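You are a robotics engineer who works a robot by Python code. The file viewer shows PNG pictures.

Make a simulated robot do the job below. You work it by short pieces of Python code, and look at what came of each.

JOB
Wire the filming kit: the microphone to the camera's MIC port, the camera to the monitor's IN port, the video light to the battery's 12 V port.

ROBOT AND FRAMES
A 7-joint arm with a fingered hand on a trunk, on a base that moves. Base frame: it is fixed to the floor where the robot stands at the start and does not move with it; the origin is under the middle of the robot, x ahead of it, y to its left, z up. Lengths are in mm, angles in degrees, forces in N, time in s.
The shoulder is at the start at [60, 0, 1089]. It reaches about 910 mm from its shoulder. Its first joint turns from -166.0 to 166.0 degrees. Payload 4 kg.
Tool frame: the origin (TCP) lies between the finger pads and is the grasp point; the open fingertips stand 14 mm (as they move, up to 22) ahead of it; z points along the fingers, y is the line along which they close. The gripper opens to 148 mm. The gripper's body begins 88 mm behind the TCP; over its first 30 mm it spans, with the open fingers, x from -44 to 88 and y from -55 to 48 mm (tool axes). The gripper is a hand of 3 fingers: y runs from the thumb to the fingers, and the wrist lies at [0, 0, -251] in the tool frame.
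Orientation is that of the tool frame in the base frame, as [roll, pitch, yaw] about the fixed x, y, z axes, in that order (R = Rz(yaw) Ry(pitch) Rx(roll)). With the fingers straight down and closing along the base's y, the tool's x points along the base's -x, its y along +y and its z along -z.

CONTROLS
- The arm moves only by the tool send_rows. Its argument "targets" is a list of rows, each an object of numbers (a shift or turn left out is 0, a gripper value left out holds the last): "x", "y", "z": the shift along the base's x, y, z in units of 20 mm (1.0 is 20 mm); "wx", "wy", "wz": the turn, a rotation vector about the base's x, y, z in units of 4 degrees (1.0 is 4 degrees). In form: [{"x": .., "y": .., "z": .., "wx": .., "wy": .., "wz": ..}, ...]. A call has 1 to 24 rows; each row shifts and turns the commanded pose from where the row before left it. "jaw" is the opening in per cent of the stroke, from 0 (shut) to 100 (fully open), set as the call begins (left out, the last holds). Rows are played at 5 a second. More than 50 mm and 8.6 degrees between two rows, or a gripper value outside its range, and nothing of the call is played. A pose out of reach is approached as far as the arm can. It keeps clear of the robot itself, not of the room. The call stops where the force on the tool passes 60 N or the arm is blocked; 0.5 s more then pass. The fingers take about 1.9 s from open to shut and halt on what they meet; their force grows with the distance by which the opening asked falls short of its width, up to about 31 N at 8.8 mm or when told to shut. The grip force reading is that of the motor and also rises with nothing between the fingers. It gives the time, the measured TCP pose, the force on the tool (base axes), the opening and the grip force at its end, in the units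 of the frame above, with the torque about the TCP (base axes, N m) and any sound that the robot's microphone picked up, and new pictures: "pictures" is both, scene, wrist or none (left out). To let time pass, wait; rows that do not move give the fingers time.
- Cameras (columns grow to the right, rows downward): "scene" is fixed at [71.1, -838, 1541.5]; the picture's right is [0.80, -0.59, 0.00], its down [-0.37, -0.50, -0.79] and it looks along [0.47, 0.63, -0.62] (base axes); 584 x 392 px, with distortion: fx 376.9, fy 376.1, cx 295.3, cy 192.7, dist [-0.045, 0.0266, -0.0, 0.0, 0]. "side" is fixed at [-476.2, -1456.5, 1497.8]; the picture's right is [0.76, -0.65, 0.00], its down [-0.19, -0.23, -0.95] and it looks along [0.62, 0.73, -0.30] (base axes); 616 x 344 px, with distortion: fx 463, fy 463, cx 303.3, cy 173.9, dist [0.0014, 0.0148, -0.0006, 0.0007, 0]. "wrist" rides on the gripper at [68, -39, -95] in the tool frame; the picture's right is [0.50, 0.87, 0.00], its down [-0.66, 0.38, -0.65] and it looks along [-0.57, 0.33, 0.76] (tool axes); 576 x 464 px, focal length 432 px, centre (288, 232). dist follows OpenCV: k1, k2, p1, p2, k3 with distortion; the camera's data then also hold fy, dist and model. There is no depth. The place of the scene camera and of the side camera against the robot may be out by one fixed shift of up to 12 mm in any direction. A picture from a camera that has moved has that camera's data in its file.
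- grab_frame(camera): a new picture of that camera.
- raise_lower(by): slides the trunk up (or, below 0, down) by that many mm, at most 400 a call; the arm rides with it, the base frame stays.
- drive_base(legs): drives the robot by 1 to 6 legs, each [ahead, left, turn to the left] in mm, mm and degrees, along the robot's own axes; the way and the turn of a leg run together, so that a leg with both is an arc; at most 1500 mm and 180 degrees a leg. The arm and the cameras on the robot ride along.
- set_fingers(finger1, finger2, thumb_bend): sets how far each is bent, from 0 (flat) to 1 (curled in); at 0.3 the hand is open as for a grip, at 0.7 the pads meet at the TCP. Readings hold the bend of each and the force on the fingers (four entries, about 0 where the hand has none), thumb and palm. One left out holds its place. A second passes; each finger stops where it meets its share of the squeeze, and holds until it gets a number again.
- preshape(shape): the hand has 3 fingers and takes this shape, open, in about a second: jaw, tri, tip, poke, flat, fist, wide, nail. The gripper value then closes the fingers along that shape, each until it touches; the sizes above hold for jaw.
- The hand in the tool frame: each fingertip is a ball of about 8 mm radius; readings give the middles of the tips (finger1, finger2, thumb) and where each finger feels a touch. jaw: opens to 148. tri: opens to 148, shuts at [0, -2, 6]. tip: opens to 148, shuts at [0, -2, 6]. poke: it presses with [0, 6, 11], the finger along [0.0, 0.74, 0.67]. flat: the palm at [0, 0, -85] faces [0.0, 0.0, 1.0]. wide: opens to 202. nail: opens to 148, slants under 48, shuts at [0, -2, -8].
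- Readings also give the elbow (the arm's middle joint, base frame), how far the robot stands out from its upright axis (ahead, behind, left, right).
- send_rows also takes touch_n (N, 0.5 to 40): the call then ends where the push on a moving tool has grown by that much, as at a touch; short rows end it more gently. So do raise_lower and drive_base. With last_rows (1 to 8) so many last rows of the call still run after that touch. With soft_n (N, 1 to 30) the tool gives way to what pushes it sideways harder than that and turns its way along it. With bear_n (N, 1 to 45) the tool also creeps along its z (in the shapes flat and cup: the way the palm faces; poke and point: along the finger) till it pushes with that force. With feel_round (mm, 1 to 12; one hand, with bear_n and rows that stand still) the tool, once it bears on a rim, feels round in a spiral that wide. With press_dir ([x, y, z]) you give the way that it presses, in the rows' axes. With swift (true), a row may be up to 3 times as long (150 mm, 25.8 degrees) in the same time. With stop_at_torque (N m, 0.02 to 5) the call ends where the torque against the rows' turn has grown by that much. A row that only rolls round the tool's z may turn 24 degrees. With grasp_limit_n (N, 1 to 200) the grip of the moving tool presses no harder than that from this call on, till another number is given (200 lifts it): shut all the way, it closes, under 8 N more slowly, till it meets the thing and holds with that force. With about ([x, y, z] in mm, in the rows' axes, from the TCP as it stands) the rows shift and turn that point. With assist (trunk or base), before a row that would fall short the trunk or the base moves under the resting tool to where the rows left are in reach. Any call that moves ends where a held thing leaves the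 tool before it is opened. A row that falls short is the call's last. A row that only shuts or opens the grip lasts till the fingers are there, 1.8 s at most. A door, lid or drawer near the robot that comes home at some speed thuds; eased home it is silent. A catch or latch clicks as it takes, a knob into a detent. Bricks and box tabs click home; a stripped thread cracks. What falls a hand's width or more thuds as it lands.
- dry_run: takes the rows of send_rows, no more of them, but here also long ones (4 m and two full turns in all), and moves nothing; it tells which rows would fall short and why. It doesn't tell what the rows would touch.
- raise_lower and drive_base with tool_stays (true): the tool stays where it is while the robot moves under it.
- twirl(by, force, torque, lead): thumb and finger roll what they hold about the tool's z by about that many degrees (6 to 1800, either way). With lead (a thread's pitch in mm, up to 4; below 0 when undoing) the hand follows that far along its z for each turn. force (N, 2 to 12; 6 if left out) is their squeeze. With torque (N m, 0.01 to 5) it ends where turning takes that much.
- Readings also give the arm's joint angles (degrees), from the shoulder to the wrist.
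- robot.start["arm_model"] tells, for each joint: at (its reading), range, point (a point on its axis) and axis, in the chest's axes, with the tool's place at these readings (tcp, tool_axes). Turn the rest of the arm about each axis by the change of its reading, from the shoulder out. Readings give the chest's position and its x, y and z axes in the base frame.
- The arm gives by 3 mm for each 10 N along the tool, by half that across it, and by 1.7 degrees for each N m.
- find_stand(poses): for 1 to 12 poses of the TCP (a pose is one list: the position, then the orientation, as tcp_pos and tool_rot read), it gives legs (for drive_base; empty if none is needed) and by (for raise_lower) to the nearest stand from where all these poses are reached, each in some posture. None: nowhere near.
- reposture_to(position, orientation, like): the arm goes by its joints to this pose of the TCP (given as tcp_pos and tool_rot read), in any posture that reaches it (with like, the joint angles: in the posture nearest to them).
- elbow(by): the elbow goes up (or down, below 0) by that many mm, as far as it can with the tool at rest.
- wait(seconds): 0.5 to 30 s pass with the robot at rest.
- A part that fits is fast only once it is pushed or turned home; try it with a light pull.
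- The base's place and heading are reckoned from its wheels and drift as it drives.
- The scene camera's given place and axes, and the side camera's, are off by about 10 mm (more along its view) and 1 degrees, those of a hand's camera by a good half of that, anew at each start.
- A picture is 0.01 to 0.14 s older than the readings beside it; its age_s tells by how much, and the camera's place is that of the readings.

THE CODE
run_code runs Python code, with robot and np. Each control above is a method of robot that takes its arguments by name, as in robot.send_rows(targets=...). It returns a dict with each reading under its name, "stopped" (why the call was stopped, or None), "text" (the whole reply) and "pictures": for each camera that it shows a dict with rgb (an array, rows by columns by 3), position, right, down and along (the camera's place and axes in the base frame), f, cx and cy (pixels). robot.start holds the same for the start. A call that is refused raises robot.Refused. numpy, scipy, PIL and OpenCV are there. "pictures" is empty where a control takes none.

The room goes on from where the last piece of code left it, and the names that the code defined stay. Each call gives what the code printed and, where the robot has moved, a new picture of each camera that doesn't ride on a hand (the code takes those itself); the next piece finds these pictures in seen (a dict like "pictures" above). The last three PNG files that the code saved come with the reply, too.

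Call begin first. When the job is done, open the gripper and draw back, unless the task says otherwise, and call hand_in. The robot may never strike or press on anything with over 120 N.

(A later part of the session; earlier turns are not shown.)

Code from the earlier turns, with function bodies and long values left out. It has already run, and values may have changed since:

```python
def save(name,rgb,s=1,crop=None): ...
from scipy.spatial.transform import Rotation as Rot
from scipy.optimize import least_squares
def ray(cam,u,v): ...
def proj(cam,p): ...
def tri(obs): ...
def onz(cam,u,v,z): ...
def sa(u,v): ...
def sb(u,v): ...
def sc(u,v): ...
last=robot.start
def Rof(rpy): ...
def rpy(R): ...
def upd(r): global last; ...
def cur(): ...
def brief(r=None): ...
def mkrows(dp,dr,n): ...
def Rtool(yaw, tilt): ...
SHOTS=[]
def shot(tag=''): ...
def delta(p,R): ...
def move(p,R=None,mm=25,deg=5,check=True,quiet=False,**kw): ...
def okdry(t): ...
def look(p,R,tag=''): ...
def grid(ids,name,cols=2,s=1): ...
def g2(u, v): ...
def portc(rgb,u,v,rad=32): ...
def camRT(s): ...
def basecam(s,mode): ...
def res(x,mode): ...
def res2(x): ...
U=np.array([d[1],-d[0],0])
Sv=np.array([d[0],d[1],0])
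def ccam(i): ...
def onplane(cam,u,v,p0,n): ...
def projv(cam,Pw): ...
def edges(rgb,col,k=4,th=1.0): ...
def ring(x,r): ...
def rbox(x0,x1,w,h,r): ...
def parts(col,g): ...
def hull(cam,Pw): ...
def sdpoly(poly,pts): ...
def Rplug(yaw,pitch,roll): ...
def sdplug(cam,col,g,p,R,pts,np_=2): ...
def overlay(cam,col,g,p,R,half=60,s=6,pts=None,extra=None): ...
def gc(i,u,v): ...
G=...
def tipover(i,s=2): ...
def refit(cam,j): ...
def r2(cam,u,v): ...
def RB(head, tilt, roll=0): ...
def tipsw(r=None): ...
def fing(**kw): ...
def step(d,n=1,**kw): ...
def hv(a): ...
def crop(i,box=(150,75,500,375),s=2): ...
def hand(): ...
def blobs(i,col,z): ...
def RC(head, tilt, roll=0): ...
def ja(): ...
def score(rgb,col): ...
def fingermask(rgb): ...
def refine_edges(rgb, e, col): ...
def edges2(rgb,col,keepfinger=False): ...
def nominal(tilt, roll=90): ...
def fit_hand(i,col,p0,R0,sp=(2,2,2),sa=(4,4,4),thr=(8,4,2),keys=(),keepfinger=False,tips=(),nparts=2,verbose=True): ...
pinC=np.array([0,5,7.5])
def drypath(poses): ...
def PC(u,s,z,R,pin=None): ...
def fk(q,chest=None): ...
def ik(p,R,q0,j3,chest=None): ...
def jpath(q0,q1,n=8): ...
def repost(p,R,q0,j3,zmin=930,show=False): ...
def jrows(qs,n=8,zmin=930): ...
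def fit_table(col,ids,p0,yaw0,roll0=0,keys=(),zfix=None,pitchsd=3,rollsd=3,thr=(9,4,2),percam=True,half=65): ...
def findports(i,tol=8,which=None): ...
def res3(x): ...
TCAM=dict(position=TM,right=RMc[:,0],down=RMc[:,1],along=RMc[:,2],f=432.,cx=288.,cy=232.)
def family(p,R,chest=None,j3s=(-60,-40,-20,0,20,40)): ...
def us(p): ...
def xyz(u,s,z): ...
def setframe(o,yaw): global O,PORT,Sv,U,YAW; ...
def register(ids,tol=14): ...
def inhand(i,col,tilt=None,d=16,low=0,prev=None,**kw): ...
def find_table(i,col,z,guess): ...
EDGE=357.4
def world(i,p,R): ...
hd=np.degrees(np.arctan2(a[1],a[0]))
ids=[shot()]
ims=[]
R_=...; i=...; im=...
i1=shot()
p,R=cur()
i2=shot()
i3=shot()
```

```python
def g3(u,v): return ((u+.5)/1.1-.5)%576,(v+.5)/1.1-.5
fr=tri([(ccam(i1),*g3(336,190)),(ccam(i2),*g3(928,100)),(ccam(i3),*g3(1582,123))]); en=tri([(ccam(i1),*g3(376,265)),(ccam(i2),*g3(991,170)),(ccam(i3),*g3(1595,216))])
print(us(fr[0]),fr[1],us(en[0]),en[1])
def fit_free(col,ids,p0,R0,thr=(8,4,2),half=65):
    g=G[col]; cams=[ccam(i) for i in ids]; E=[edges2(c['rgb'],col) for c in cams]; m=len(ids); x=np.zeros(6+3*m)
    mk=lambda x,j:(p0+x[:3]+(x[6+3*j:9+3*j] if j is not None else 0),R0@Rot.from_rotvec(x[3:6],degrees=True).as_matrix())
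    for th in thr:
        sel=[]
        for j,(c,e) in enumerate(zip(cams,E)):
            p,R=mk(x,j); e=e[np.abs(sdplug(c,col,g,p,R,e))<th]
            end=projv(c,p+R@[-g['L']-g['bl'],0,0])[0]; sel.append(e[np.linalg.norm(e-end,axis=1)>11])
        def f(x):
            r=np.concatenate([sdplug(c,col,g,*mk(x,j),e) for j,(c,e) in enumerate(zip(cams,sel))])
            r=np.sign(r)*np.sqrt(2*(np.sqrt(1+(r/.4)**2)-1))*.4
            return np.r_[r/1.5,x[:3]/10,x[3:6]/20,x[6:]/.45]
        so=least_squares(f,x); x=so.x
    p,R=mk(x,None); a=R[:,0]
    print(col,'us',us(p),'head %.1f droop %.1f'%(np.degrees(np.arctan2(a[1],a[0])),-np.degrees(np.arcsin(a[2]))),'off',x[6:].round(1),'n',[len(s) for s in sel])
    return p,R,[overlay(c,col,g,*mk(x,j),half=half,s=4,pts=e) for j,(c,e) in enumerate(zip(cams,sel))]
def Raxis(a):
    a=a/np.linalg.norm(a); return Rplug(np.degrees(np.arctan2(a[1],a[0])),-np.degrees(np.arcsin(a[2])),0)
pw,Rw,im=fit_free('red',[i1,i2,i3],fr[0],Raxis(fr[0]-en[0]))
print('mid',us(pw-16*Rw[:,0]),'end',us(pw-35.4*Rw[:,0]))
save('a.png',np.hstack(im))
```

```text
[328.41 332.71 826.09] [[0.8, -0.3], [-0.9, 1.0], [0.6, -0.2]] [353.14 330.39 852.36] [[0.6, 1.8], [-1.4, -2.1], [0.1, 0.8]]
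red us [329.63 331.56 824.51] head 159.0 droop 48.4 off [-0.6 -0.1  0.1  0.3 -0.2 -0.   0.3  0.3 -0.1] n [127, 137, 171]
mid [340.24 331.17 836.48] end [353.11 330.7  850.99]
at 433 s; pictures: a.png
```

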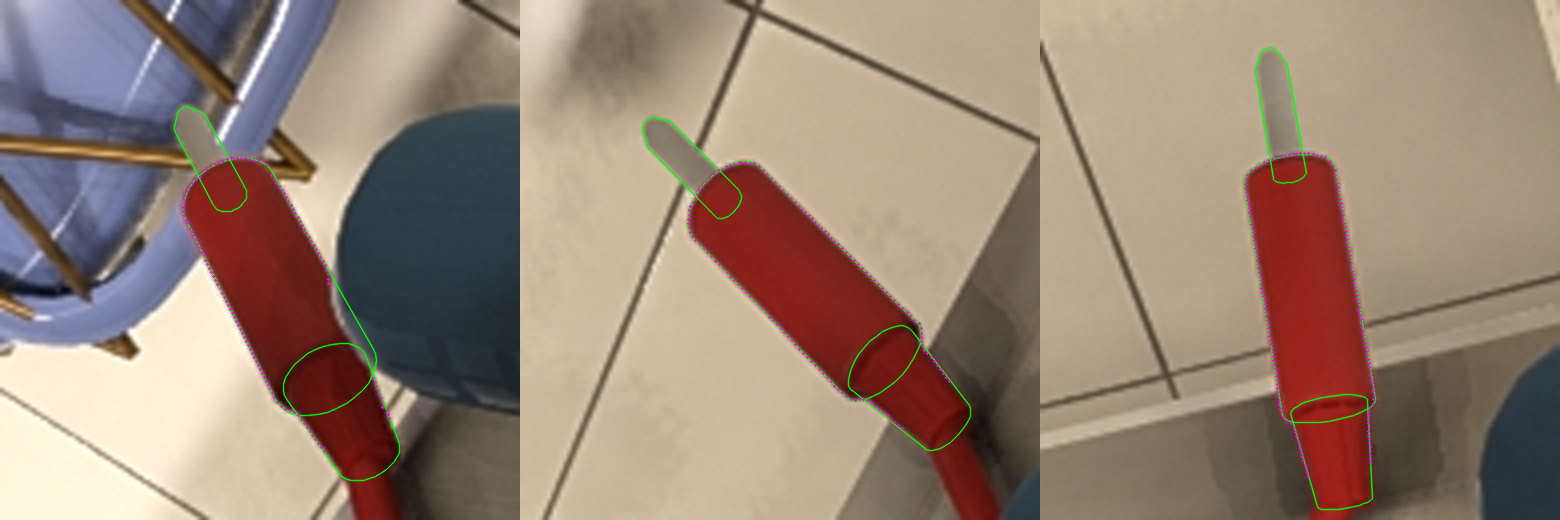

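```python
a=Rw[:,0]; hd=159.0; dr=48.4; TILT=40
R=RC(hd,TILT-dr); upv=Rw[:,2]; pin=np.array([0,6.5,6.]); tgt=pw-15*a-2*upv
move(tgt-R@pin-50*R[:,2],R); ja()
fing(finger1=0.645,finger2=0.645)
move(tgt-R@pin-14*R[:,2],R,mm=6,touch_n=2.5); upd(robot.wait(seconds=.5)); i0=shot()
move(tgt-R@pin,R,mm=2,touch_n=2.5); upd(robot.wait(seconds=.7)); print(last['mean force']); hand(); i=shot()
p,R_,im=inhand(i,'red',d=18,low=-2,sp=(3,3,3),sa=(4,6,4)); print(us(world(i,p,R_)[0]))
save('a.png',np.hstack([crop(i0,(150,50,450,333),3)[:849],im[:849]]))
```

```text
t 435.4 p [414.7, 207.6, 888.7] rot [171.4, 0.1, 68.6] F [-0.5, 0.7, 0.4] T [-0.04, 0.02, 0.02] w 36.1 g 0.1 stop None
J [-49.9, 16.3, 2.8, 134.6, -18.7, 25.3, 71.7] elbow [ 176.87  181.51 1399.  ]
bend [0.64, 0.64, 1.0] tips [[15.7, 9.3, 6.2], [-16.8, 10.2, 6.0], [0.2, 28.6, -37.2]] ff [0.0, 0.1, 0.1, 0.0, 0.1, 0.1] g 0.0 F [0.8, -0.2, 0.4] None
t 438.3 p [420.9, 204.7, 853.0] rot [171.4, 0.2, 69.2] F [-0.6, -0.4, 0.0] T [-0.03, 0.02, 0.01] w 35.9 g 0.0 stop None
t 440.5 p [421.7, 202.9, 846.0] rot [171.8, -0.1, 69.3] F [-4.5, -0.5, 2.1] T [0.03, -0.06, 0.12] w 36.1 g 2.7 stop stopped in row 6: the force on the tool changed by as much as was asked; the commanded pose now lies on the row's line, as far along as the tool got
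[-4.55, 0.65, 1.09]
tips [[15.3, 8.6, 5.2], [-16.8, 10.2, 6.0]] ff [3.5, 0.0] touch [[27.4, 21.8, -0.7], None, None]
red d [ 3.38 -0.19 -3.22] rot(roll,pitch,yaw) [-0.18  0.76  0.19] [] sd [0.17 0.37 0.56 3.91 2.01 1.35] n 184 med 0.09
  pinch 21.4 behind front; axis left -0.3, up -0.9 of tips; yaw 0.2, nose up -0.8
[330.   329.77 825.04]
at 441 s; pictures: scene, side, a.png
```

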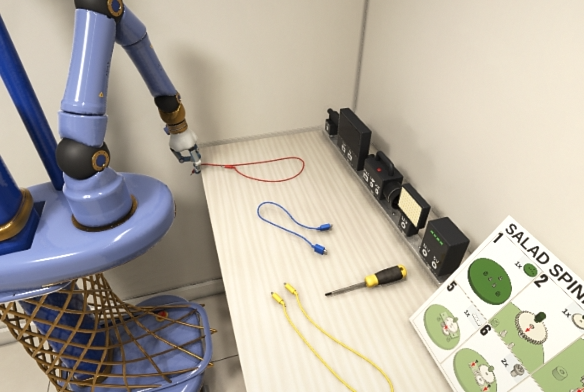

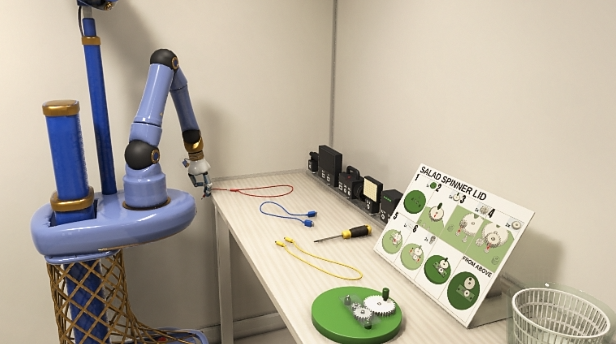

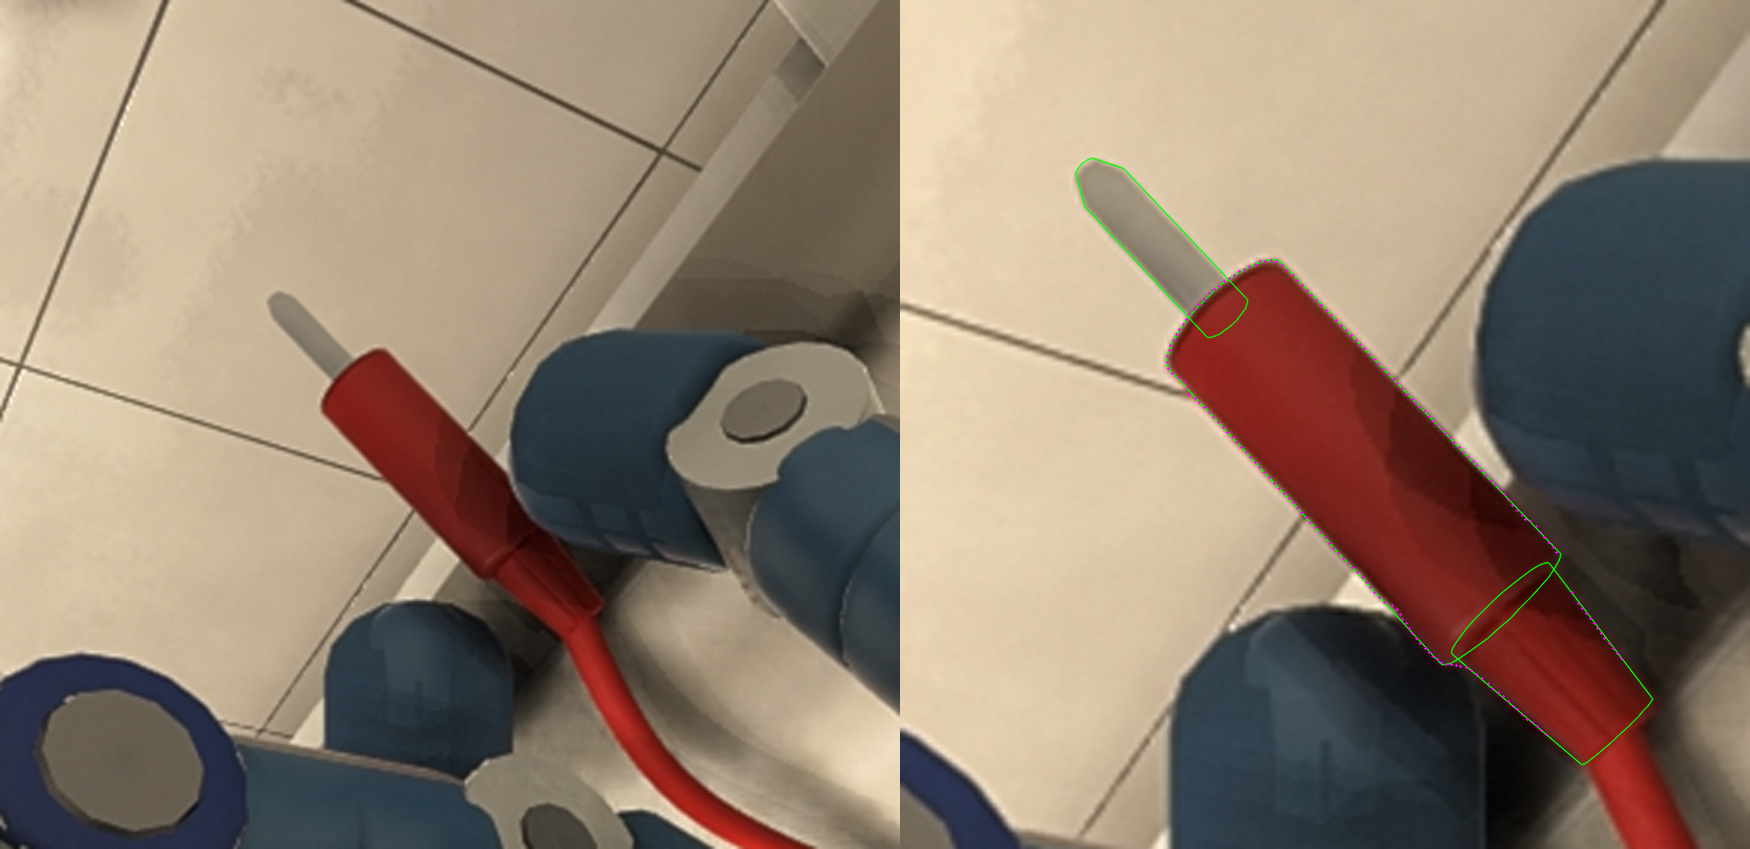

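```python
step(-U*2.5,2)
fing(finger1=0.658,finger2=0.658)
TILT=32; R=RC(hd,TILT-dr); pw2=pw-1.0*Sv
move(pw2-16*a+1*upv-R@pin,R,mm=2,deg=2,touch_n=2.5)
move(pw2-13.5*a-2*upv-R@pin,R,mm=1,touch_n=2.5); upd(robot.wait(seconds=.7)); print(last['mean force']); hand(); i=shot(); ja()
p,R_,im=inhand(i,'red',d=16,low=-2,sp=(3,3,3),sa=(4,6,4)); print(us(world(i,p,R_)[0]))
save('a.png',im)
```

```text
t 442.0 p [419.8, 204.4, 845.0] rot [171.8, -0.1, 68.9] F [-2.7, 0.8, 1.4] T [0.02, -0.1, 0.05] w 36.4 g 1.7 stop None
bend [0.66, 0.65, 1.0] tips [[14.9, 7.9, 5.6], [-14.7, 8.8, 5.7], [0.2, 28.6, -37.2]] ff [0.0, 0.1, 0.0, 0.0, 0.0, 0.1] g 0.0 F [0.1, -0.4, 0.7] None
t 444.3 p [419.4, 205.5, 840.0] rot [163.7, -0.2, 69.2] F [-0.3, 0.0, -1.0] T [0.02, 0.02, 0.02] w 35.6 g 0.0 stop None
t 445.3 p [420.7, 204.5, 836.7] rot [163.7, -0.1, 69.2] F [-0.7, -0.1, 0.6] T [-0.02, 0.0, 0.06] w 35.6 g 0.3 stop None
[-1.15, 0.19, 0.37]
tips [[14.8, 8.2, 6.1], [-14.7, 8.8, 5.7]] ff [1.6, 0.1] touch [[29.8, 24.5, -6.4], None, None]
J [-75.4, 26.7, -20.5, 138.5, -33.1, 9.1, 91.8] elbow [ 152.8   255.29 1375.7 ]
red d [-1.71  0.03  1.64] rot(roll,pitch,yaw) [0.33 2.79 1.49] [] sd [0.09 0.42 0.62 3.94 1.74 1.19] n 204 med 0.17
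  pinch 14.1 behind front; axis left -0.3, up 4.3 of tips; yaw 1.5, nose up -2.8
[329.13 330.97 825.27]
at 446 s; pictures: scene, side, a.png
```

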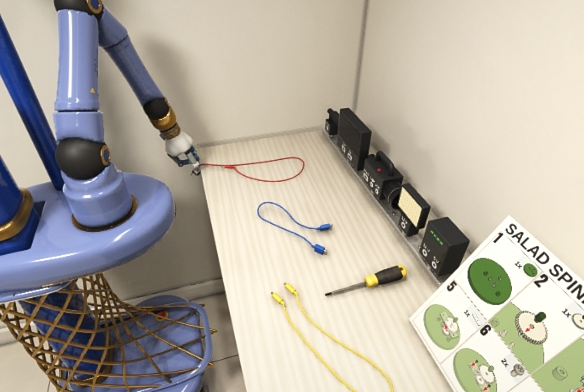

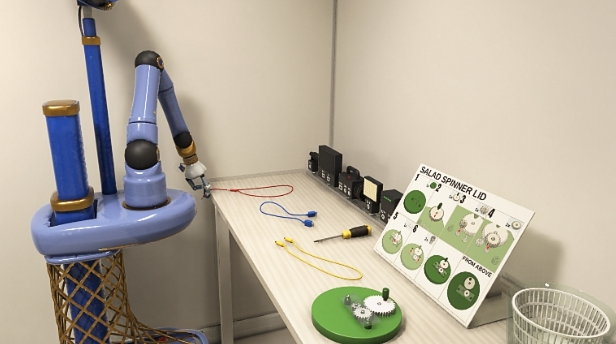

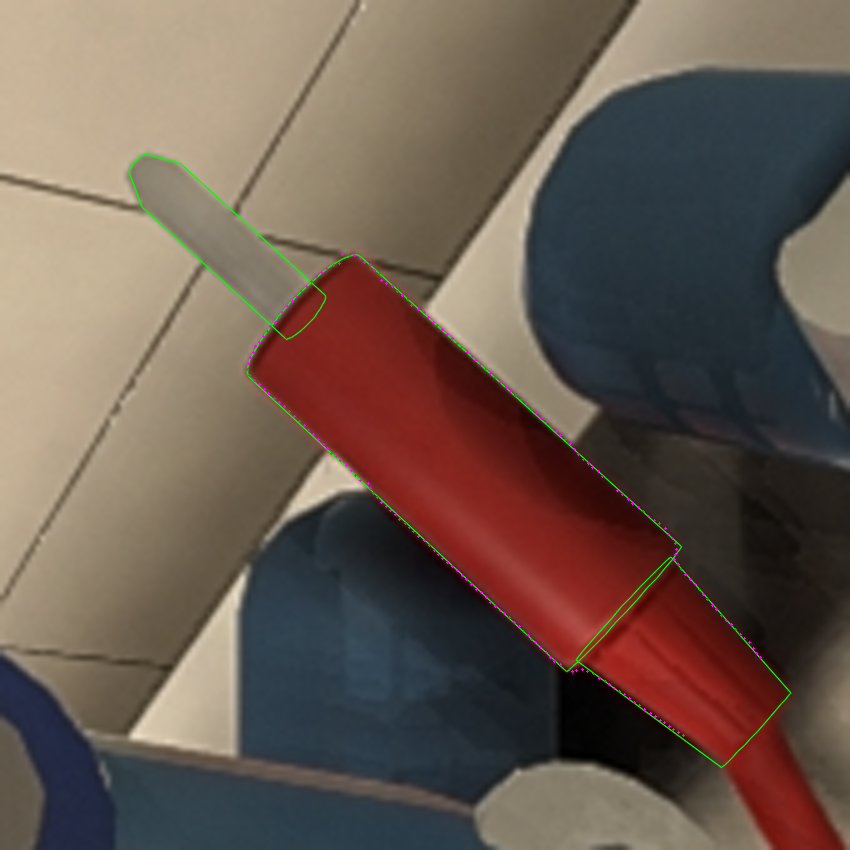

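```python
step(upv*1.5-a*0.5,2); ids=[]
for b in (0.67,0.68,0.69):
    fing(finger1=b,finger2=b); upd(robot.wait(seconds=.8)); hand(); ids.append(shot())
    p,R_,im=inhand(ids[-1],'red',d=13,low=-1,sp=(3,3,3),sa=(4,6,4))
    if min(last['finger forces'][:2])>3: break
save('a.png',np.hstack([crop(i,(200,120,400,320),3) for i in ids]))
```

```text
t 446.9 p [419.8, 204.9, 838.3] rot [163.7, -0.1, 69.2] F [-1.1, 0.3, -0.9] T [-0.03, -0.03, 0.01] w 35.7 g 0.5 stop None
bend [0.65, 0.69, 1.0] tips [[14.3, 8.6, 7.0], [-9.4, 6.2, 4.6], [-0.4, 29.1, -39.0]] ff [0.6, 0.3, 0.0, 0.0, 0.0, 0.1] g 0.9 F [-1.0, -0.6, -0.4] None
tips [[11.8, 5.5, 5.7], [-13.0, 6.7, 6.2]] ff [0.0, 0.0] touch None
red d [ 2.74 -0.09  3.64] rot(roll,pitch,yaw) [-0.2  -1.72 -0.06] [] sd [0.12 0.42 0.61 3.93 1.66 1.16] n 152 med 0.15
  pinch 15.9 behind front; axis left -0.1, up 4.2 of tips; yaw -0.1, nose up 1.7
bend [0.68, 0.69, 1.0] tips [[10.1, 5.3, 5.2], [-8.9, 6.6, 5.0], [0.5, 29.1, -39.2]] ff [1.5, 1.6, 0.1, 0.0, 0.1, 0.1] g 1.5 F [-0.8, -0.8, 0.6] None
tips [[9.5, 6.2, 6.1], [-10.1, 5.1, 6.4]] ff [0.1, 0.2] touch None
red d [ 3.06  0.78 10.8 ] rot(roll,pitch,yaw) [ -0.14 -12.27   4.18] [] sd [0.13 0.42 0.6  3.86 1.58 1.27] n 148 med 0.1
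  pinch 18.2 behind front; axis left -0.5, up 7.9 of tips; yaw 4.3, nose up 12.3
bend [0.68, 0.69, 1.0] tips [[8.9, 5.1, 5.7], [-8.9, 4.4, 6.1], [0.0, 28.8, -39.1]] ff [0.2, 0.2, 0.1, 0.0, 0.0, 0.0] g 0.2 F [0.5, -0.2, -0.7] None
tips [[8.9, 5.1, 5.7], [-8.9, 4.4, 6.1]] ff [0.1, 0.2] touch None
red d [ 2.83  1.18 11.43] rot(roll,pitch,yaw) [  0.21 -14.24   4.11] [] sd [0.12 0.41 0.57 3.86 1.33 1.12] n 152 med 0.1
  pinch 18.4 behind front; axis left -0.1, up 7.9 of tips; yaw 4.2, nose up 14.2
at 453 s; pictures: scene, side, a.png
```

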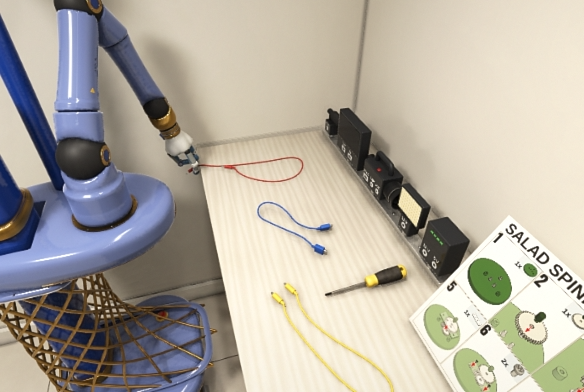

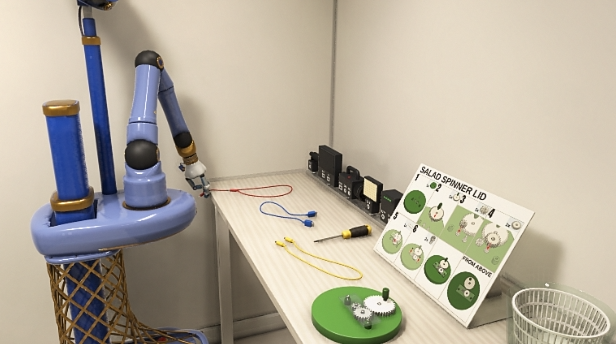

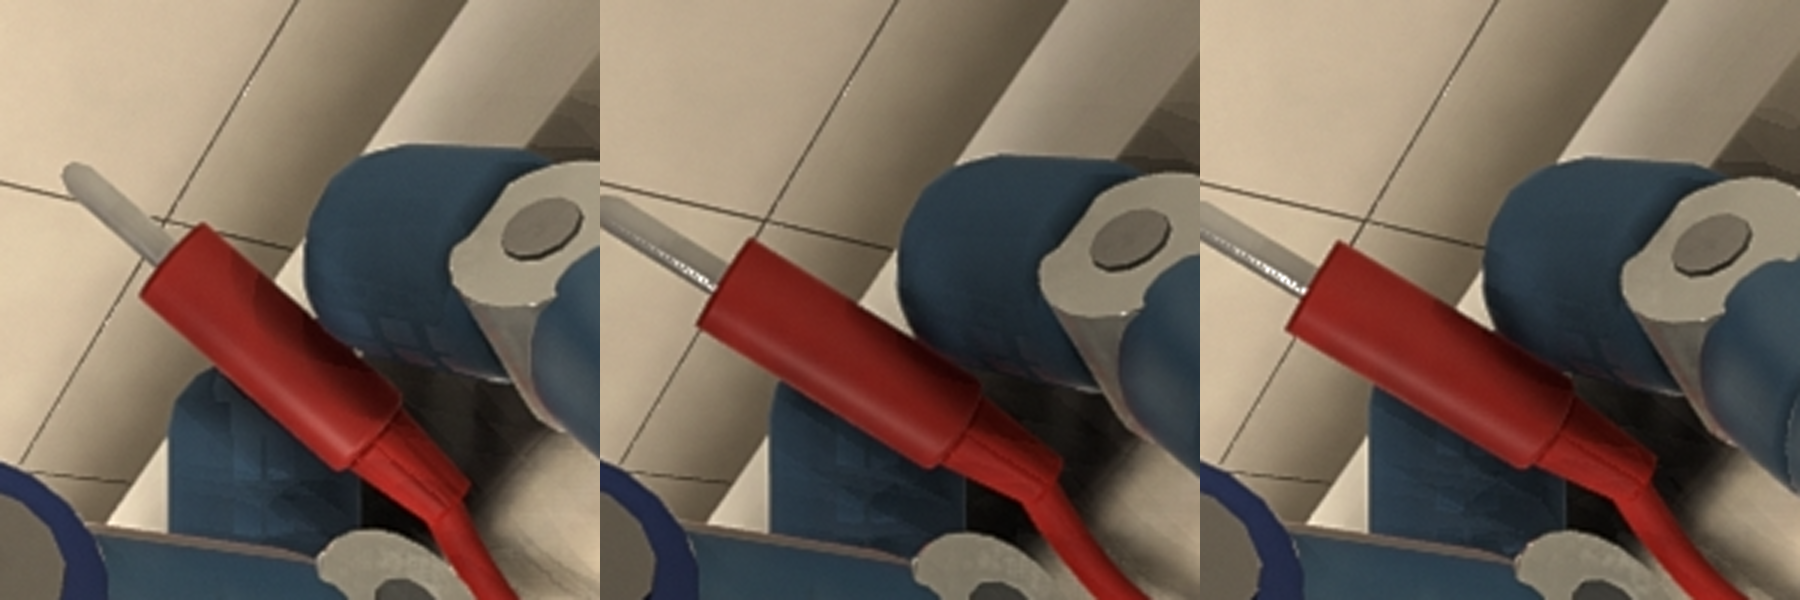

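```python
step(upv*2.5-a*2,2)
fing(finger1=0.64,finger2=0.64)
p,R=cur(); move(p-45*R[:,2],R,mm=8)
move(xyz(400,300,930),RC(hd,5)); ja()
fing(finger1=0.5,finger2=0.5); fing(thumb_bend=0.7); fing(thumb_bend=0.5)
upd(robot.preshape(shape='nail')); upd(robot.send_rows(targets=[{}]*2,jaw=20)); upd(robot.send_rows(targets=[{}]*3,jaw=3)); print(last['fingertips'],last['bend'],last['width']); i1=shot()
fing(finger1=0.62,finger2=0.62); upd(robot.wait(seconds=1)); print(last['fingertips']); i2=shot()
fing(finger1=0.69,finger2=0.69); upd(robot.wait(seconds=1)); print(last['fingertips'],last['finger forces']); i3=shot()
grid([i1,i2,i3],'a.png',3,1.1)
```

```text
t 454.1 p [420.1, 204.3, 840.7] rot [163.6, -0.1, 69.2] F [-0.2, 0.5, 0.4] T [0.03, -0.02, 0.0] w 37.1 g 0.2 stop None
bend [0.64, 0.64, 1.0] tips [[17.2, 9.9, 5.8], [-17.0, 8.8, 6.1], [0.0, 28.2, -39.5]] ff [0.0, 0.0, 0.0, 0.0, 0.0, 0.1] g 0.1 F [0.1, 0.1, -0.2] None
t 456.8 p [408.9, 209.8, 884.1] rot [163.6, -0.1, 69.2] F [0.1, 0.2, 0.0] T [-0.02, 0.02, 0.01] w 35.8 g 0.1 stop None
t 458.3 p [474.5, 153.0, 931.6] rot [-175.1, 0.3, 68.7] F [-0.6, -0.4, 0.1] T [-0.01, 0.02, 0.02] w 35.5 g 0.0 stop None
J [-35.3, 19.5, -1.6, 117.7, 4.4, 47.0, 33.0] elbow [ 216.05  164.41 1393.9 ]
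bend [0.5, 0.5, 1.0] tips [[37.3, 22.0, 5.6], [-39.5, 22.1, 5.9], [-0.2, 28.3, -38.4]] ff [0.0, 0.1, 0.1, 0.1, 0.1, 0.1] g 0.1 F [-0.3, -0.1, -0.2] None
bend [0.5, 0.5, 0.71] tips [[37.3, 22.0, 5.6], [-39.5, 22.1, 5.9], [0.3, -6.3, 4.9]] ff [0.0, 0.1, 0.0, 0.0, 0.1, 0.1] g 0.0 F [0.8, 0.2, 0.3] None
bend [0.5, 0.5, 0.51] tips [[37.3, 22.0, 5.6], [-39.5, 22.1, 5.9], [0.4, -43.1, 6.5]] ff [0.0, 0.0, 0.0, 0.0, 0.1, 0.0] g 0.1 F [0.0, 0.0, 0.1] None
[[8.6, 4.9, -7.8], [-9.2, 5.3, -7.7], [-0.1, -9.8, -7.9]] [0.74, 0.74, 0.62] 3.2
bend [0.62, 0.62, 0.61] tips [[20.3, 11.0, 6.5], [-19.9, 10.6, 6.1], [-0.1, -9.8, -7.9]] ff [0.0, 0.0, 0.0, 0.0, 0.0, 0.0] g 0.1 F [-1.1, -0.3, -0.6] None
[[20.3, 11.0, 6.5], [-20.2, 12.4, 6.2], [-0.1, -9.8, -7.9]]
bend [0.69, 0.69, 0.61] tips [[9.0, 5.2, 5.9], [-9.5, 5.5, 6.2], [-0.1, -9.8, -7.9]] ff [0.1, 0.1, 0.1, 0.0, 0.1, 0.0] g 0.1 F [0.0, -0.6, 1.2] None
[[9.0, 5.2, 5.9], [-9.5, 5.5, 6.2], [-0.1, -9.8, -7.9]] [0.0, 0.0, 0.1, 0.0, 0.1, 0.1]
at 471 s; pictures: scene, side, a.png
```

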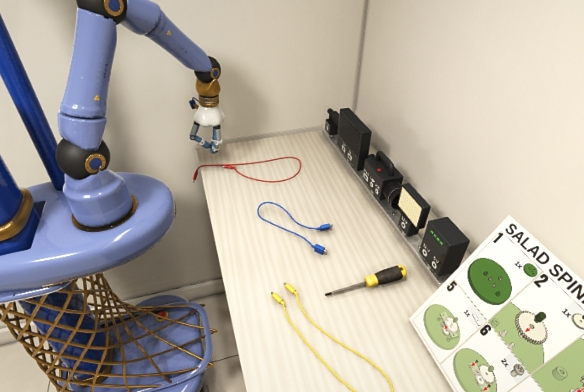

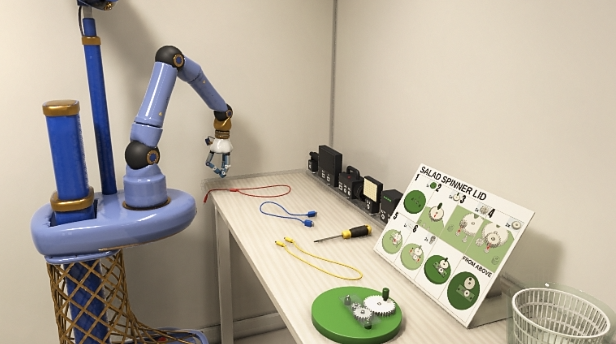

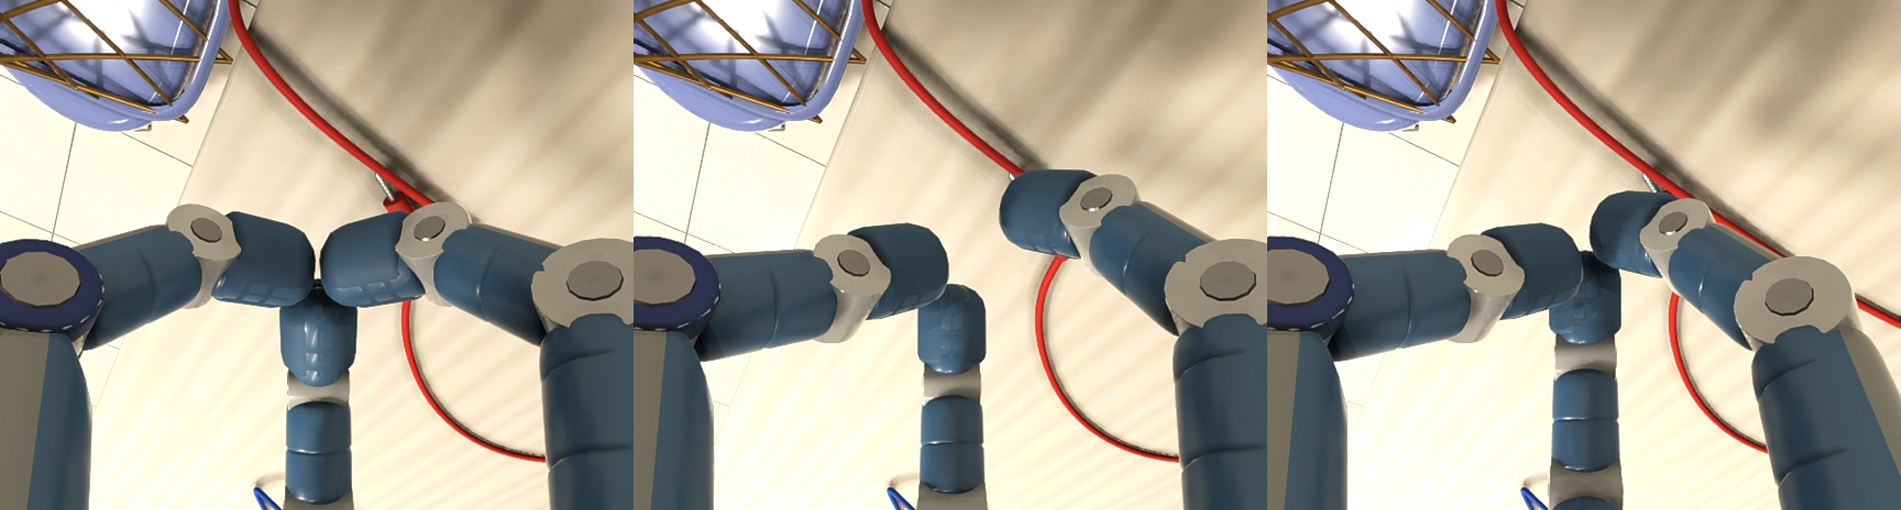

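```python
print(onplane(TCAM,199.5,238,np.array([9,0,0]),np.array([1.,0,0])),onplane(TCAM,35,252,np.array([11,0,0]),np.array([1.,0,0])))
fing(finger1=0.6,finger2=0.6)
move(xyz(345,330,890)-RC(hd,0)@pinC,RC(hd,0)); upd(robot.wait(seconds=.7)); i1=shot(); ja()
move(xyz(335,335,890)-RC(hd+50,0)@pinC,RC(hd+50,0)); upd(robot.wait(seconds=.7)); i2=shot(); ja()
grid([i1,i2],'a.png',2,1.6)
```

```text
[  9.   -26.41 -22.36] [ 11.   -51.46 -41.78]
bend [0.6, 0.6, 0.61] tips [[21.8, 13.1, 6.7], [-22.7, 12.8, 6.0], [-0.1, -9.8, -7.9]] ff [0.0, 0.1, 0.0, 0.1, 0.0, 0.0] g 0.0 F [-1.5, -0.1, 0.0] None
t 472.9 p [427.0, 200.9, 896.2] rot [179.8, -0.1, 69.1] F [0.9, 0.5, -0.3] T [-0.02, -0.01, -0.02] w 19.7 g 0.0 stop None
J [-45.9, 18.2, -0.5, 128.1, 0.2, 33.5, 47.2] elbow [ 193.    181.34 1397.7 ]
t 475.9 p [421.7, 205.0, 898.2] rot [-179.7, 0.0, 119.3] F [0.0, -0.4, -1.2] T [0.02, 0.03, 0.0] w 19.7 g 0.0 stop None
J [-36.8, 18.1, 10.9, 128.7, -6.1, 33.9, 4.1] elbow [ 200.14  168.25 1395.1 ]
at 477 s; pictures: scene, side, a.png
```

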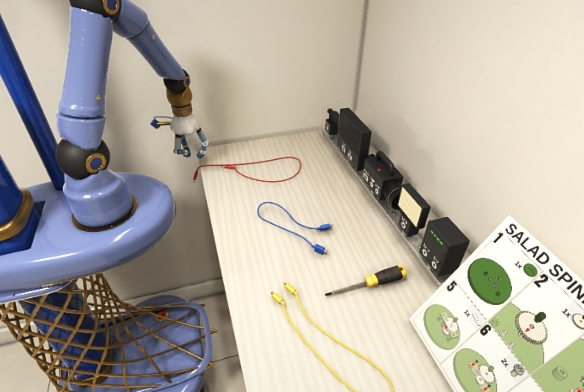

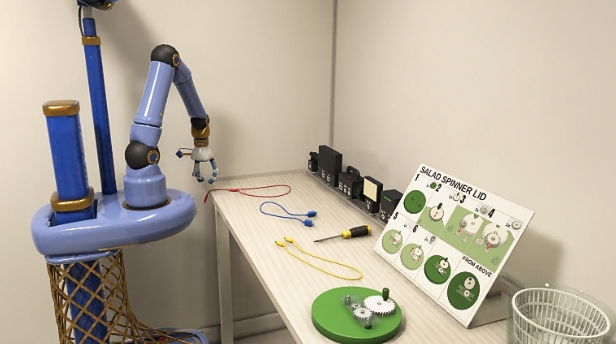

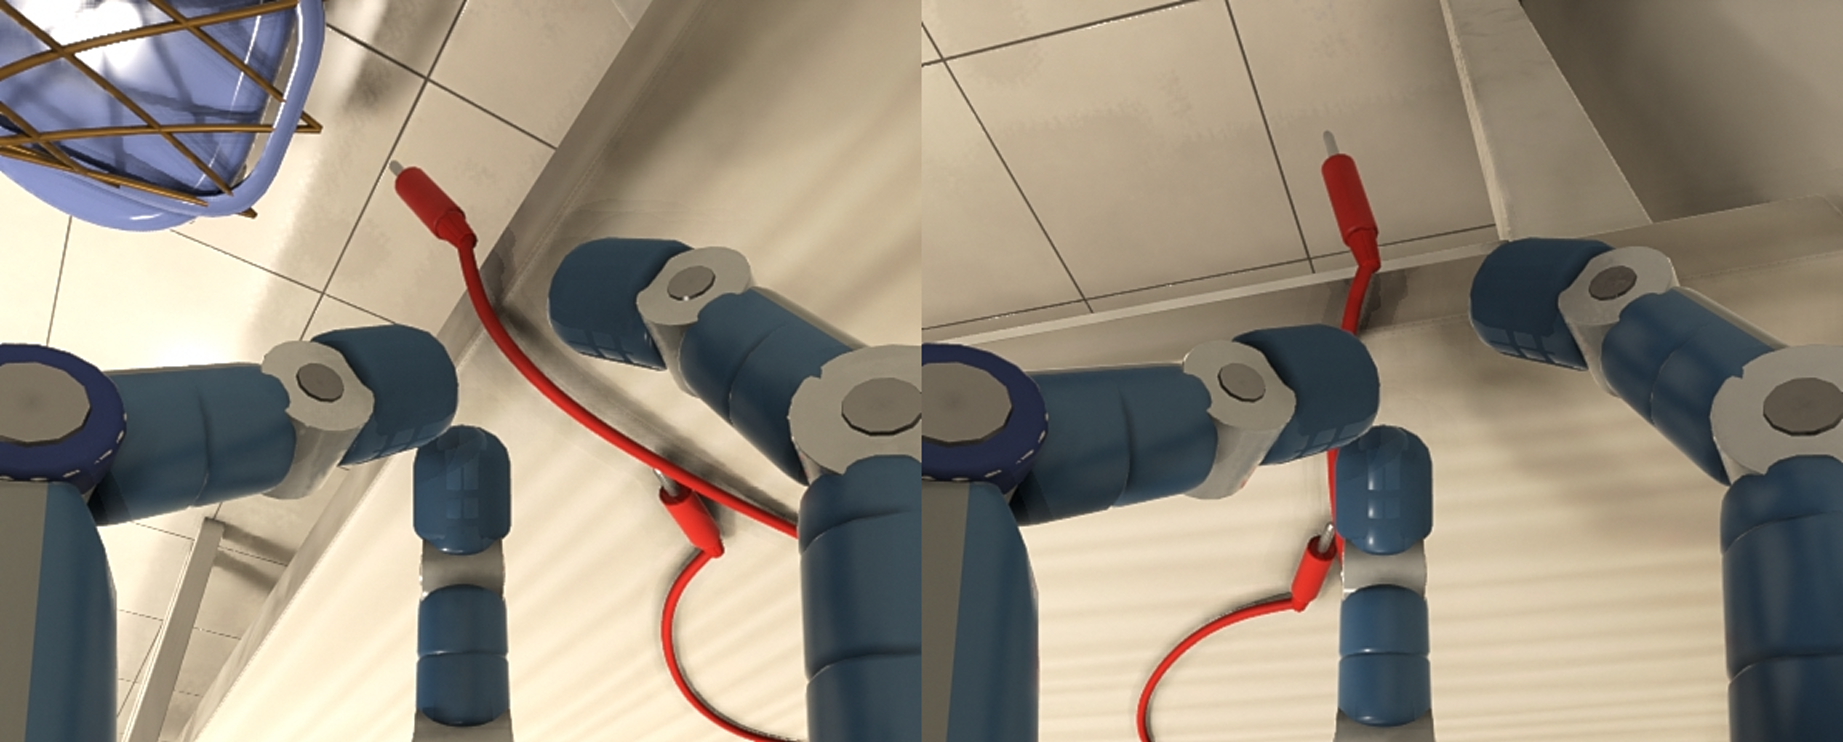

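```python
def g16(u,v): return ((u+.5)/1.6-.5)%576,(v+.5)/1.6-.5
fr=tri([(ccam(i1),*g16(407,180)),(ccam(i2),*g16(1337,163))]); en=tri([(ccam(i1),*g16(467,240)),(ccam(i2),*g16(1368,263))])
pw,Rw,im=fit_free('red',[i1,i2],fr[0],Raxis(fr[0]-en[0]))
print('mid',us(pw-19*Rw[:,0]),'end',us(pw-35.4*Rw[:,0]))
save('a.png',np.hstack(im))
# model of the backs of the two fingers (tool frame) for edge clearance
def edgeclear(p,R,rho=17):
    pts=[]
    for sg in (1,-1):
        rad=np.array([sg*.866,.5,0]); lat=np.array([-sg*.5,.866,0])
        for r_,z_,l_ in ((-2.6,8.5,5),(6,3,6),(17,-6,5),(21,-12.5,7),(27,-22,8),(40,-38,9),(41,-45,9)):
            pts.append((rho+r_)*rad+l_*lat+[0,0,6+z_])
    W_=np.array([us(p+R@q) for q in pts]); out=[]
    for k in (0,7):
        seg=np.vstack([np.linspace(W_[k+j],W_[k+j+1],8) for j in range(6)])
        du=EDGE-seg[:,0]; dz=seg[:,2]-850.9
        out.append(np.where((du>0)&(dz>0),np.hypot(du,dz),np.maximum(du,dz)).min())
    return np.round(out,1)
print('check',edgeclear(SHOTS[-9]['p'],SHOTS[-9]['R']))
a=Rw[:,0]; hd=np.degrees(np.arctan2(a[1],a[0])); dr=-np.degrees(np.arcsin(a[2])); upv=Rw[:,2]
for t in (30,35,40,45):
    for back in (16,20):
        R=RC(hd,t-dr); print(t,back,[edgeclear(pw-back*a-d_*upv-R@np.array([0,6,6.]),R).tolist() for d_ in (3,6)])
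```

```text
red us [331.25 318.64 802.53] head -173.4 droop 63.8 off [-0.5  0.3 -0.2  0.5 -0.3  0.2] n [95, 132]
mid [338.82 322.25 819.58] end [345.35 325.37 834.29]
check [2.6 4.5]
30 16 [[13.1, -3.6], [10.6, -6.1]]
30 20 [[11.5, -5.1], [9.0, -7.7]]
35 16 [[13.5, -5.9], [10.9, -8.3]]
35 20 [[11.9, -7.1], [9.3, -9.5]]
40 16 [[13.9, -7.9], [11.3, -10.2]]
40 20 [[12.3, -8.7], [9.7, -11.0]]
45 16 [[14.3, -9.9], [11.8, -12.1]]
45 20 [[12.7, -10.4], [10.2, -12.6]]
at 477 s; pictures: a.png
```

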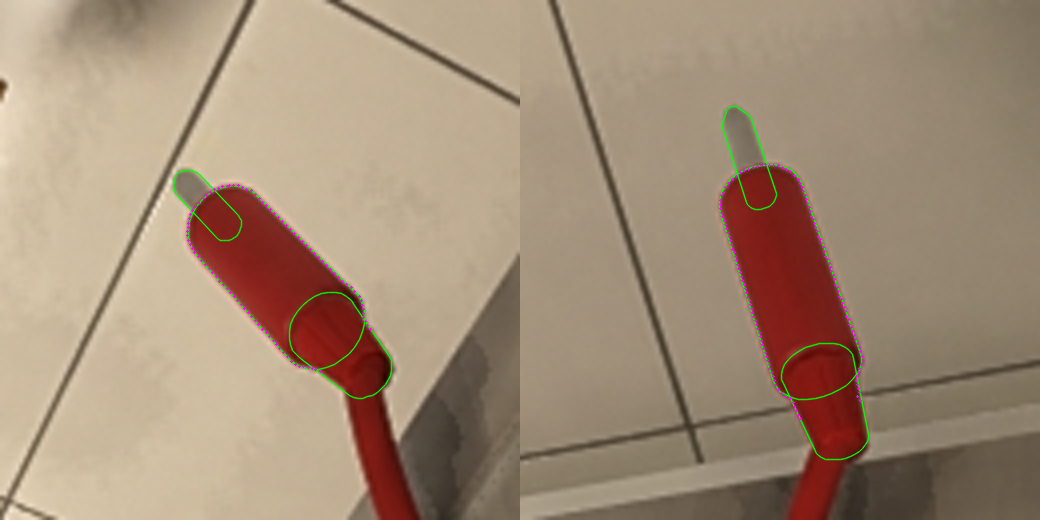

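```python
def Rgrasp(a,t,roll):
    hd=np.degrees(np.arctan2(a[1],a[0])); dr=-np.degrees(np.arcsin(a[2]))
    R=Rot.from_rotvec(a*roll,degrees=True).as_matrix()@RC(hd,t-dr)
    return R, R@np.array([0,-np.sin(np.radians(t)),-np.cos(np.radians(t))])
pinV=np.array([0,6,6.])
for t in (30,35,40,45):
    best=max(range(-45,46,3),key=lambda ro:edgeclear(pw-19*a-5*Rgrasp(a,t,ro)[1]-Rgrasp(a,t,ro)[0]@pinV,Rgrasp(a,t,ro)[0]).min())
    R,uv=Rgrasp(a,t,best); p=pw-19*a-5*uv-R@pinV
    print(t,best,edgeclear(p,R),'wrist',us(p-251*R[:,2]),'cam',us(p+R@[88,-55,-88]))
    if t==40: family(p,R,None,(-20,0,20,40)); drypath([(p-60*R[:,2],R),(p,R)])
```

```text
30 27 [3.9 3.3] wrist [ 185.69  360.13 1016.98] cam [237.04 414.34 838.77]
35 27 [3.6 3. ] wrist [ 203.98  363.02 1029.64] cam [240.86 416.2  847.57]
40 27 [3. 2.] wrist [ 223.33  365.6  1040.68] cam [245.45 418.01 856.01]
-20 [-84.  35. -20. 136. -60.  20. 122.] err 0.0 elbow [ 130.  299. 1345.]
0 [-66.  33.   0. 136. -73.  30. 132.] err 0.0 elbow [ 183.  276. 1351.]
20 [-47.  35.  20. 136. -81.  40. 137.] err 0.0 elbow [ 235.  251. 1345.]
40 [-29.  41.  40. 136. -87.  54. 139.] err 0.0 elbow [ 296.  220. 1323.]
every row is in reach
45 27 [0.7 0.2] wrist [ 243.59  367.84 1050.02] cam [250.78 419.73 864.02]
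at 477 s; pictures: scene, side
```

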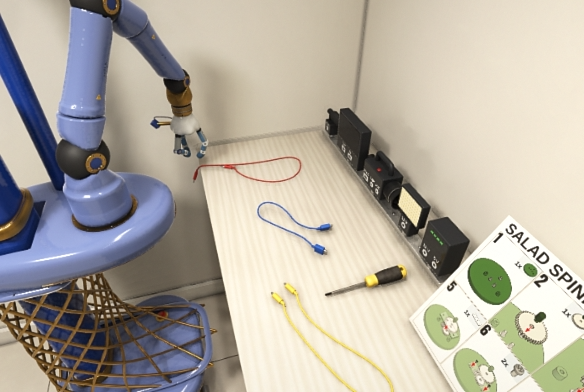

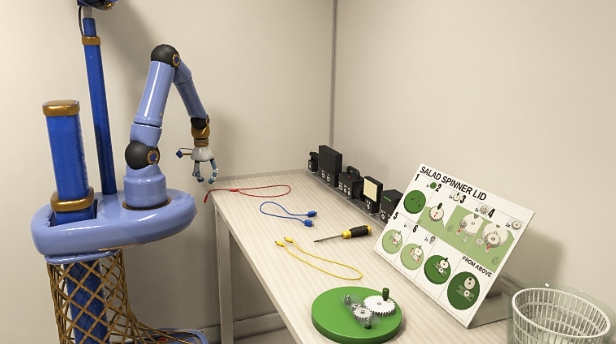

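```python
TILT=36; R,uv=Rgrasp(a,TILT,27); 
def Pg(back,d_): return pw-back*a-d_*uv-R@pinV
fing(finger1=0.64,finger2=0.64)
p0_,R0_=cur(); move(xyz(320,325,890),Rot.from_rotvec(0.5*Rot.from_matrix(R@R0_.T).as_rotvec()).as_matrix()@R0_); ja()
move(Pg(19,-25)+[0,0,30],R); ja()
move(Pg(19,-18),R,mm=6,touch_n=2.5); ja(); upd(robot.wait(seconds=.5)); i0=shot()
p,R_,im=inhand(i0,'red',d=21,low=18,sp=(3,3,3),sa=(4,6,4)); print(us(world(i0,p,R_)[0]))
save('a.png',np.hstack([crop(i0,(150,50,450,333),3)[:849],im[:849]]))
```

```text
bend [0.64, 0.64, 0.61] tips [[15.9, 10.2, 5.9], [-16.2, 10.1, 6.8], [-0.1, -9.8, -7.9]] ff [0.1, 0.0, 0.0, 0.0, 0.0, 0.0] g 0.0 F [-0.2, -0.9, 0.0] None
t 479.0 p [408.2, 202.9, 889.2] rot [166.3, 8.8, 96.7] F [0.3, -0.3, 0.0] T [-0.02, -0.02, 0.01] w 13.6 g 0.0 stop None
J [-66.5, 15.1, -8.8, 139.1, -34.3, 22.4, 62.9] elbow [ 149.07  192.57 1404.8 ]
t 480.7 p [396.5, 206.2, 861.6] rot [149.5, 11.5, 71.4] F [0.1, -0.3, 0.6] T [0.01, 0.0, 0.01] w 13.6 g 0.1 stop None
J [-97.0, 28.0, -25.6, 139.4, -53.5, 26.1, 121.0] elbow [  89.95  266.16 1371.9 ]
t 482.4 p [400.5, 203.2, 829.5] rot [149.8, 12.0, 72.1] F [0.8, -0.7, -0.2] T [0.03, -0.02, 0.01] w 13.6 g 0.1 stop None
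J [-98.1, 36.1, -27.9, 138.4, -57.5, 19.5, 126.5] elbow [  77.35  305.93 1339.6 ]
red d [-0.91  0.63  1.87] rot(roll,pitch,yaw) [0.52 0.97 0.32] [] sd [0.24 0.51 0.88 3.87 2.43 1.43] n 119 med 0.06
  pinch 20.4 behind front; axis left 0.5, up -15.8 of tips; yaw 0.3, nose up -1.0
[331.73 317.5  805.36]
at 483 s; pictures: scene, side, a.png
```

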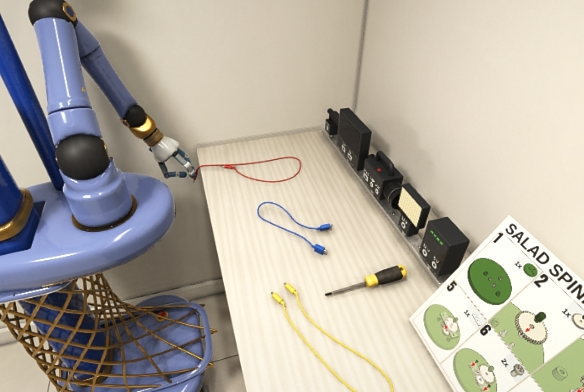

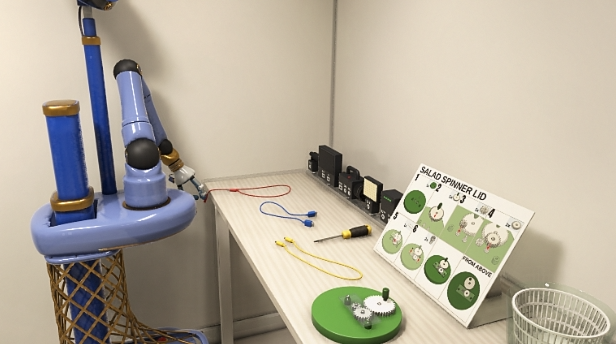

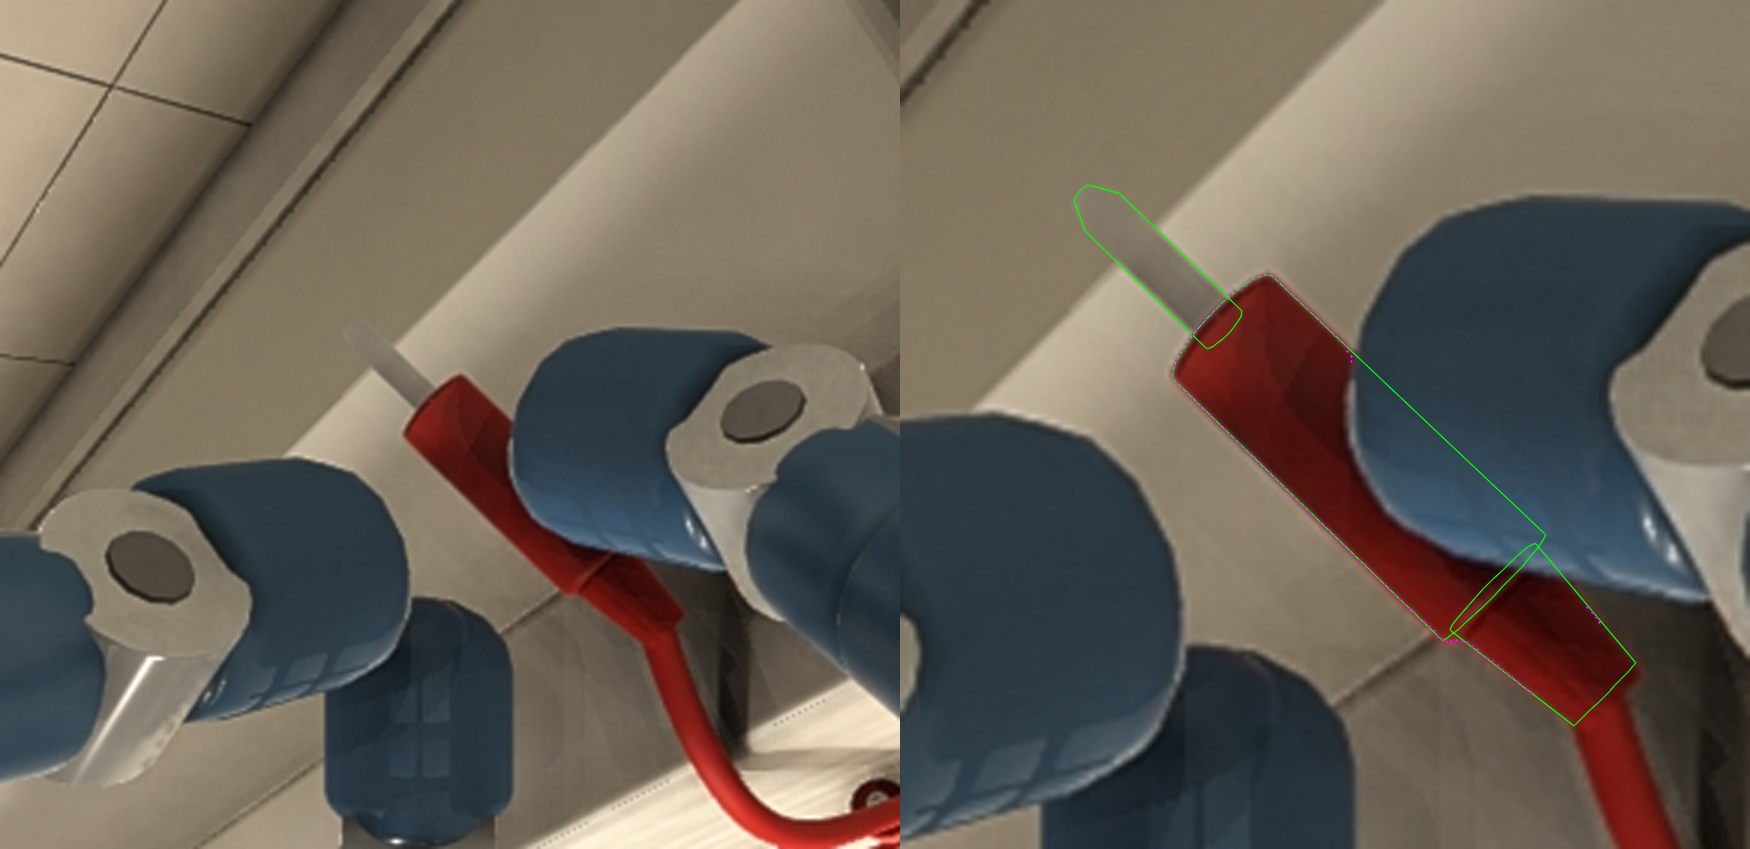

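```python
step(-uv*13+a*1.0,6,touch_n=2.5)
fing(finger1=0.655,finger2=0.655)
step(-uv*7,8,touch_n=2.5); upd(robot.wait(seconds=.7)); print(last['mean force']); hand(); ids=[shot()]
p,R_,im=inhand(ids[0],'red',d=20,low=-4,sp=(3,3,3),sa=(4,6,4))
save('a.png',im)
```

```text
t 484.4 p [411.2, 197.4, 822.5] rot [149.7, 12.0, 72.2] F [0.3, -0.3, 0.2] T [0.0, 0.0, -0.02] w 13.6 g 0.0 stop None
bend [0.65, 0.65, 0.61] tips [[15.3, 9.3, 5.9], [-16.2, 9.8, 5.1], [-0.1, -9.8, -7.9]] ff [0.0, 0.1, 0.1, 0.0, 0.1, 0.0] g 0.0 F [-0.4, -0.2, -0.5] None
t 487.2 p [417.8, 196.9, 820.6] rot [149.7, 11.9, 72.2] F [0.0, -0.5, 0.4] T [0.01, 0.01, 0.02] w 12.5 g 0.1 stop None
[0.0, -0.07, 0.09]
tips [[15.3, 9.3, 5.9], [-16.2, 9.8, 5.1]] ff [0.0, 0.0] touch None
red d [-1.43 -1.09  1.3 ] rot(roll,pitch,yaw) [0.59 1.66 0.98] [] sd [0.15 0.56 0.89 3.93 2.51 1.61] n 152 med 0.11
  pinch 18.4 behind front; axis left -1.4, up 5.8 of tips; yaw 1.0, nose up -1.7
at 488 s; pictures: scene, side, a.png
```

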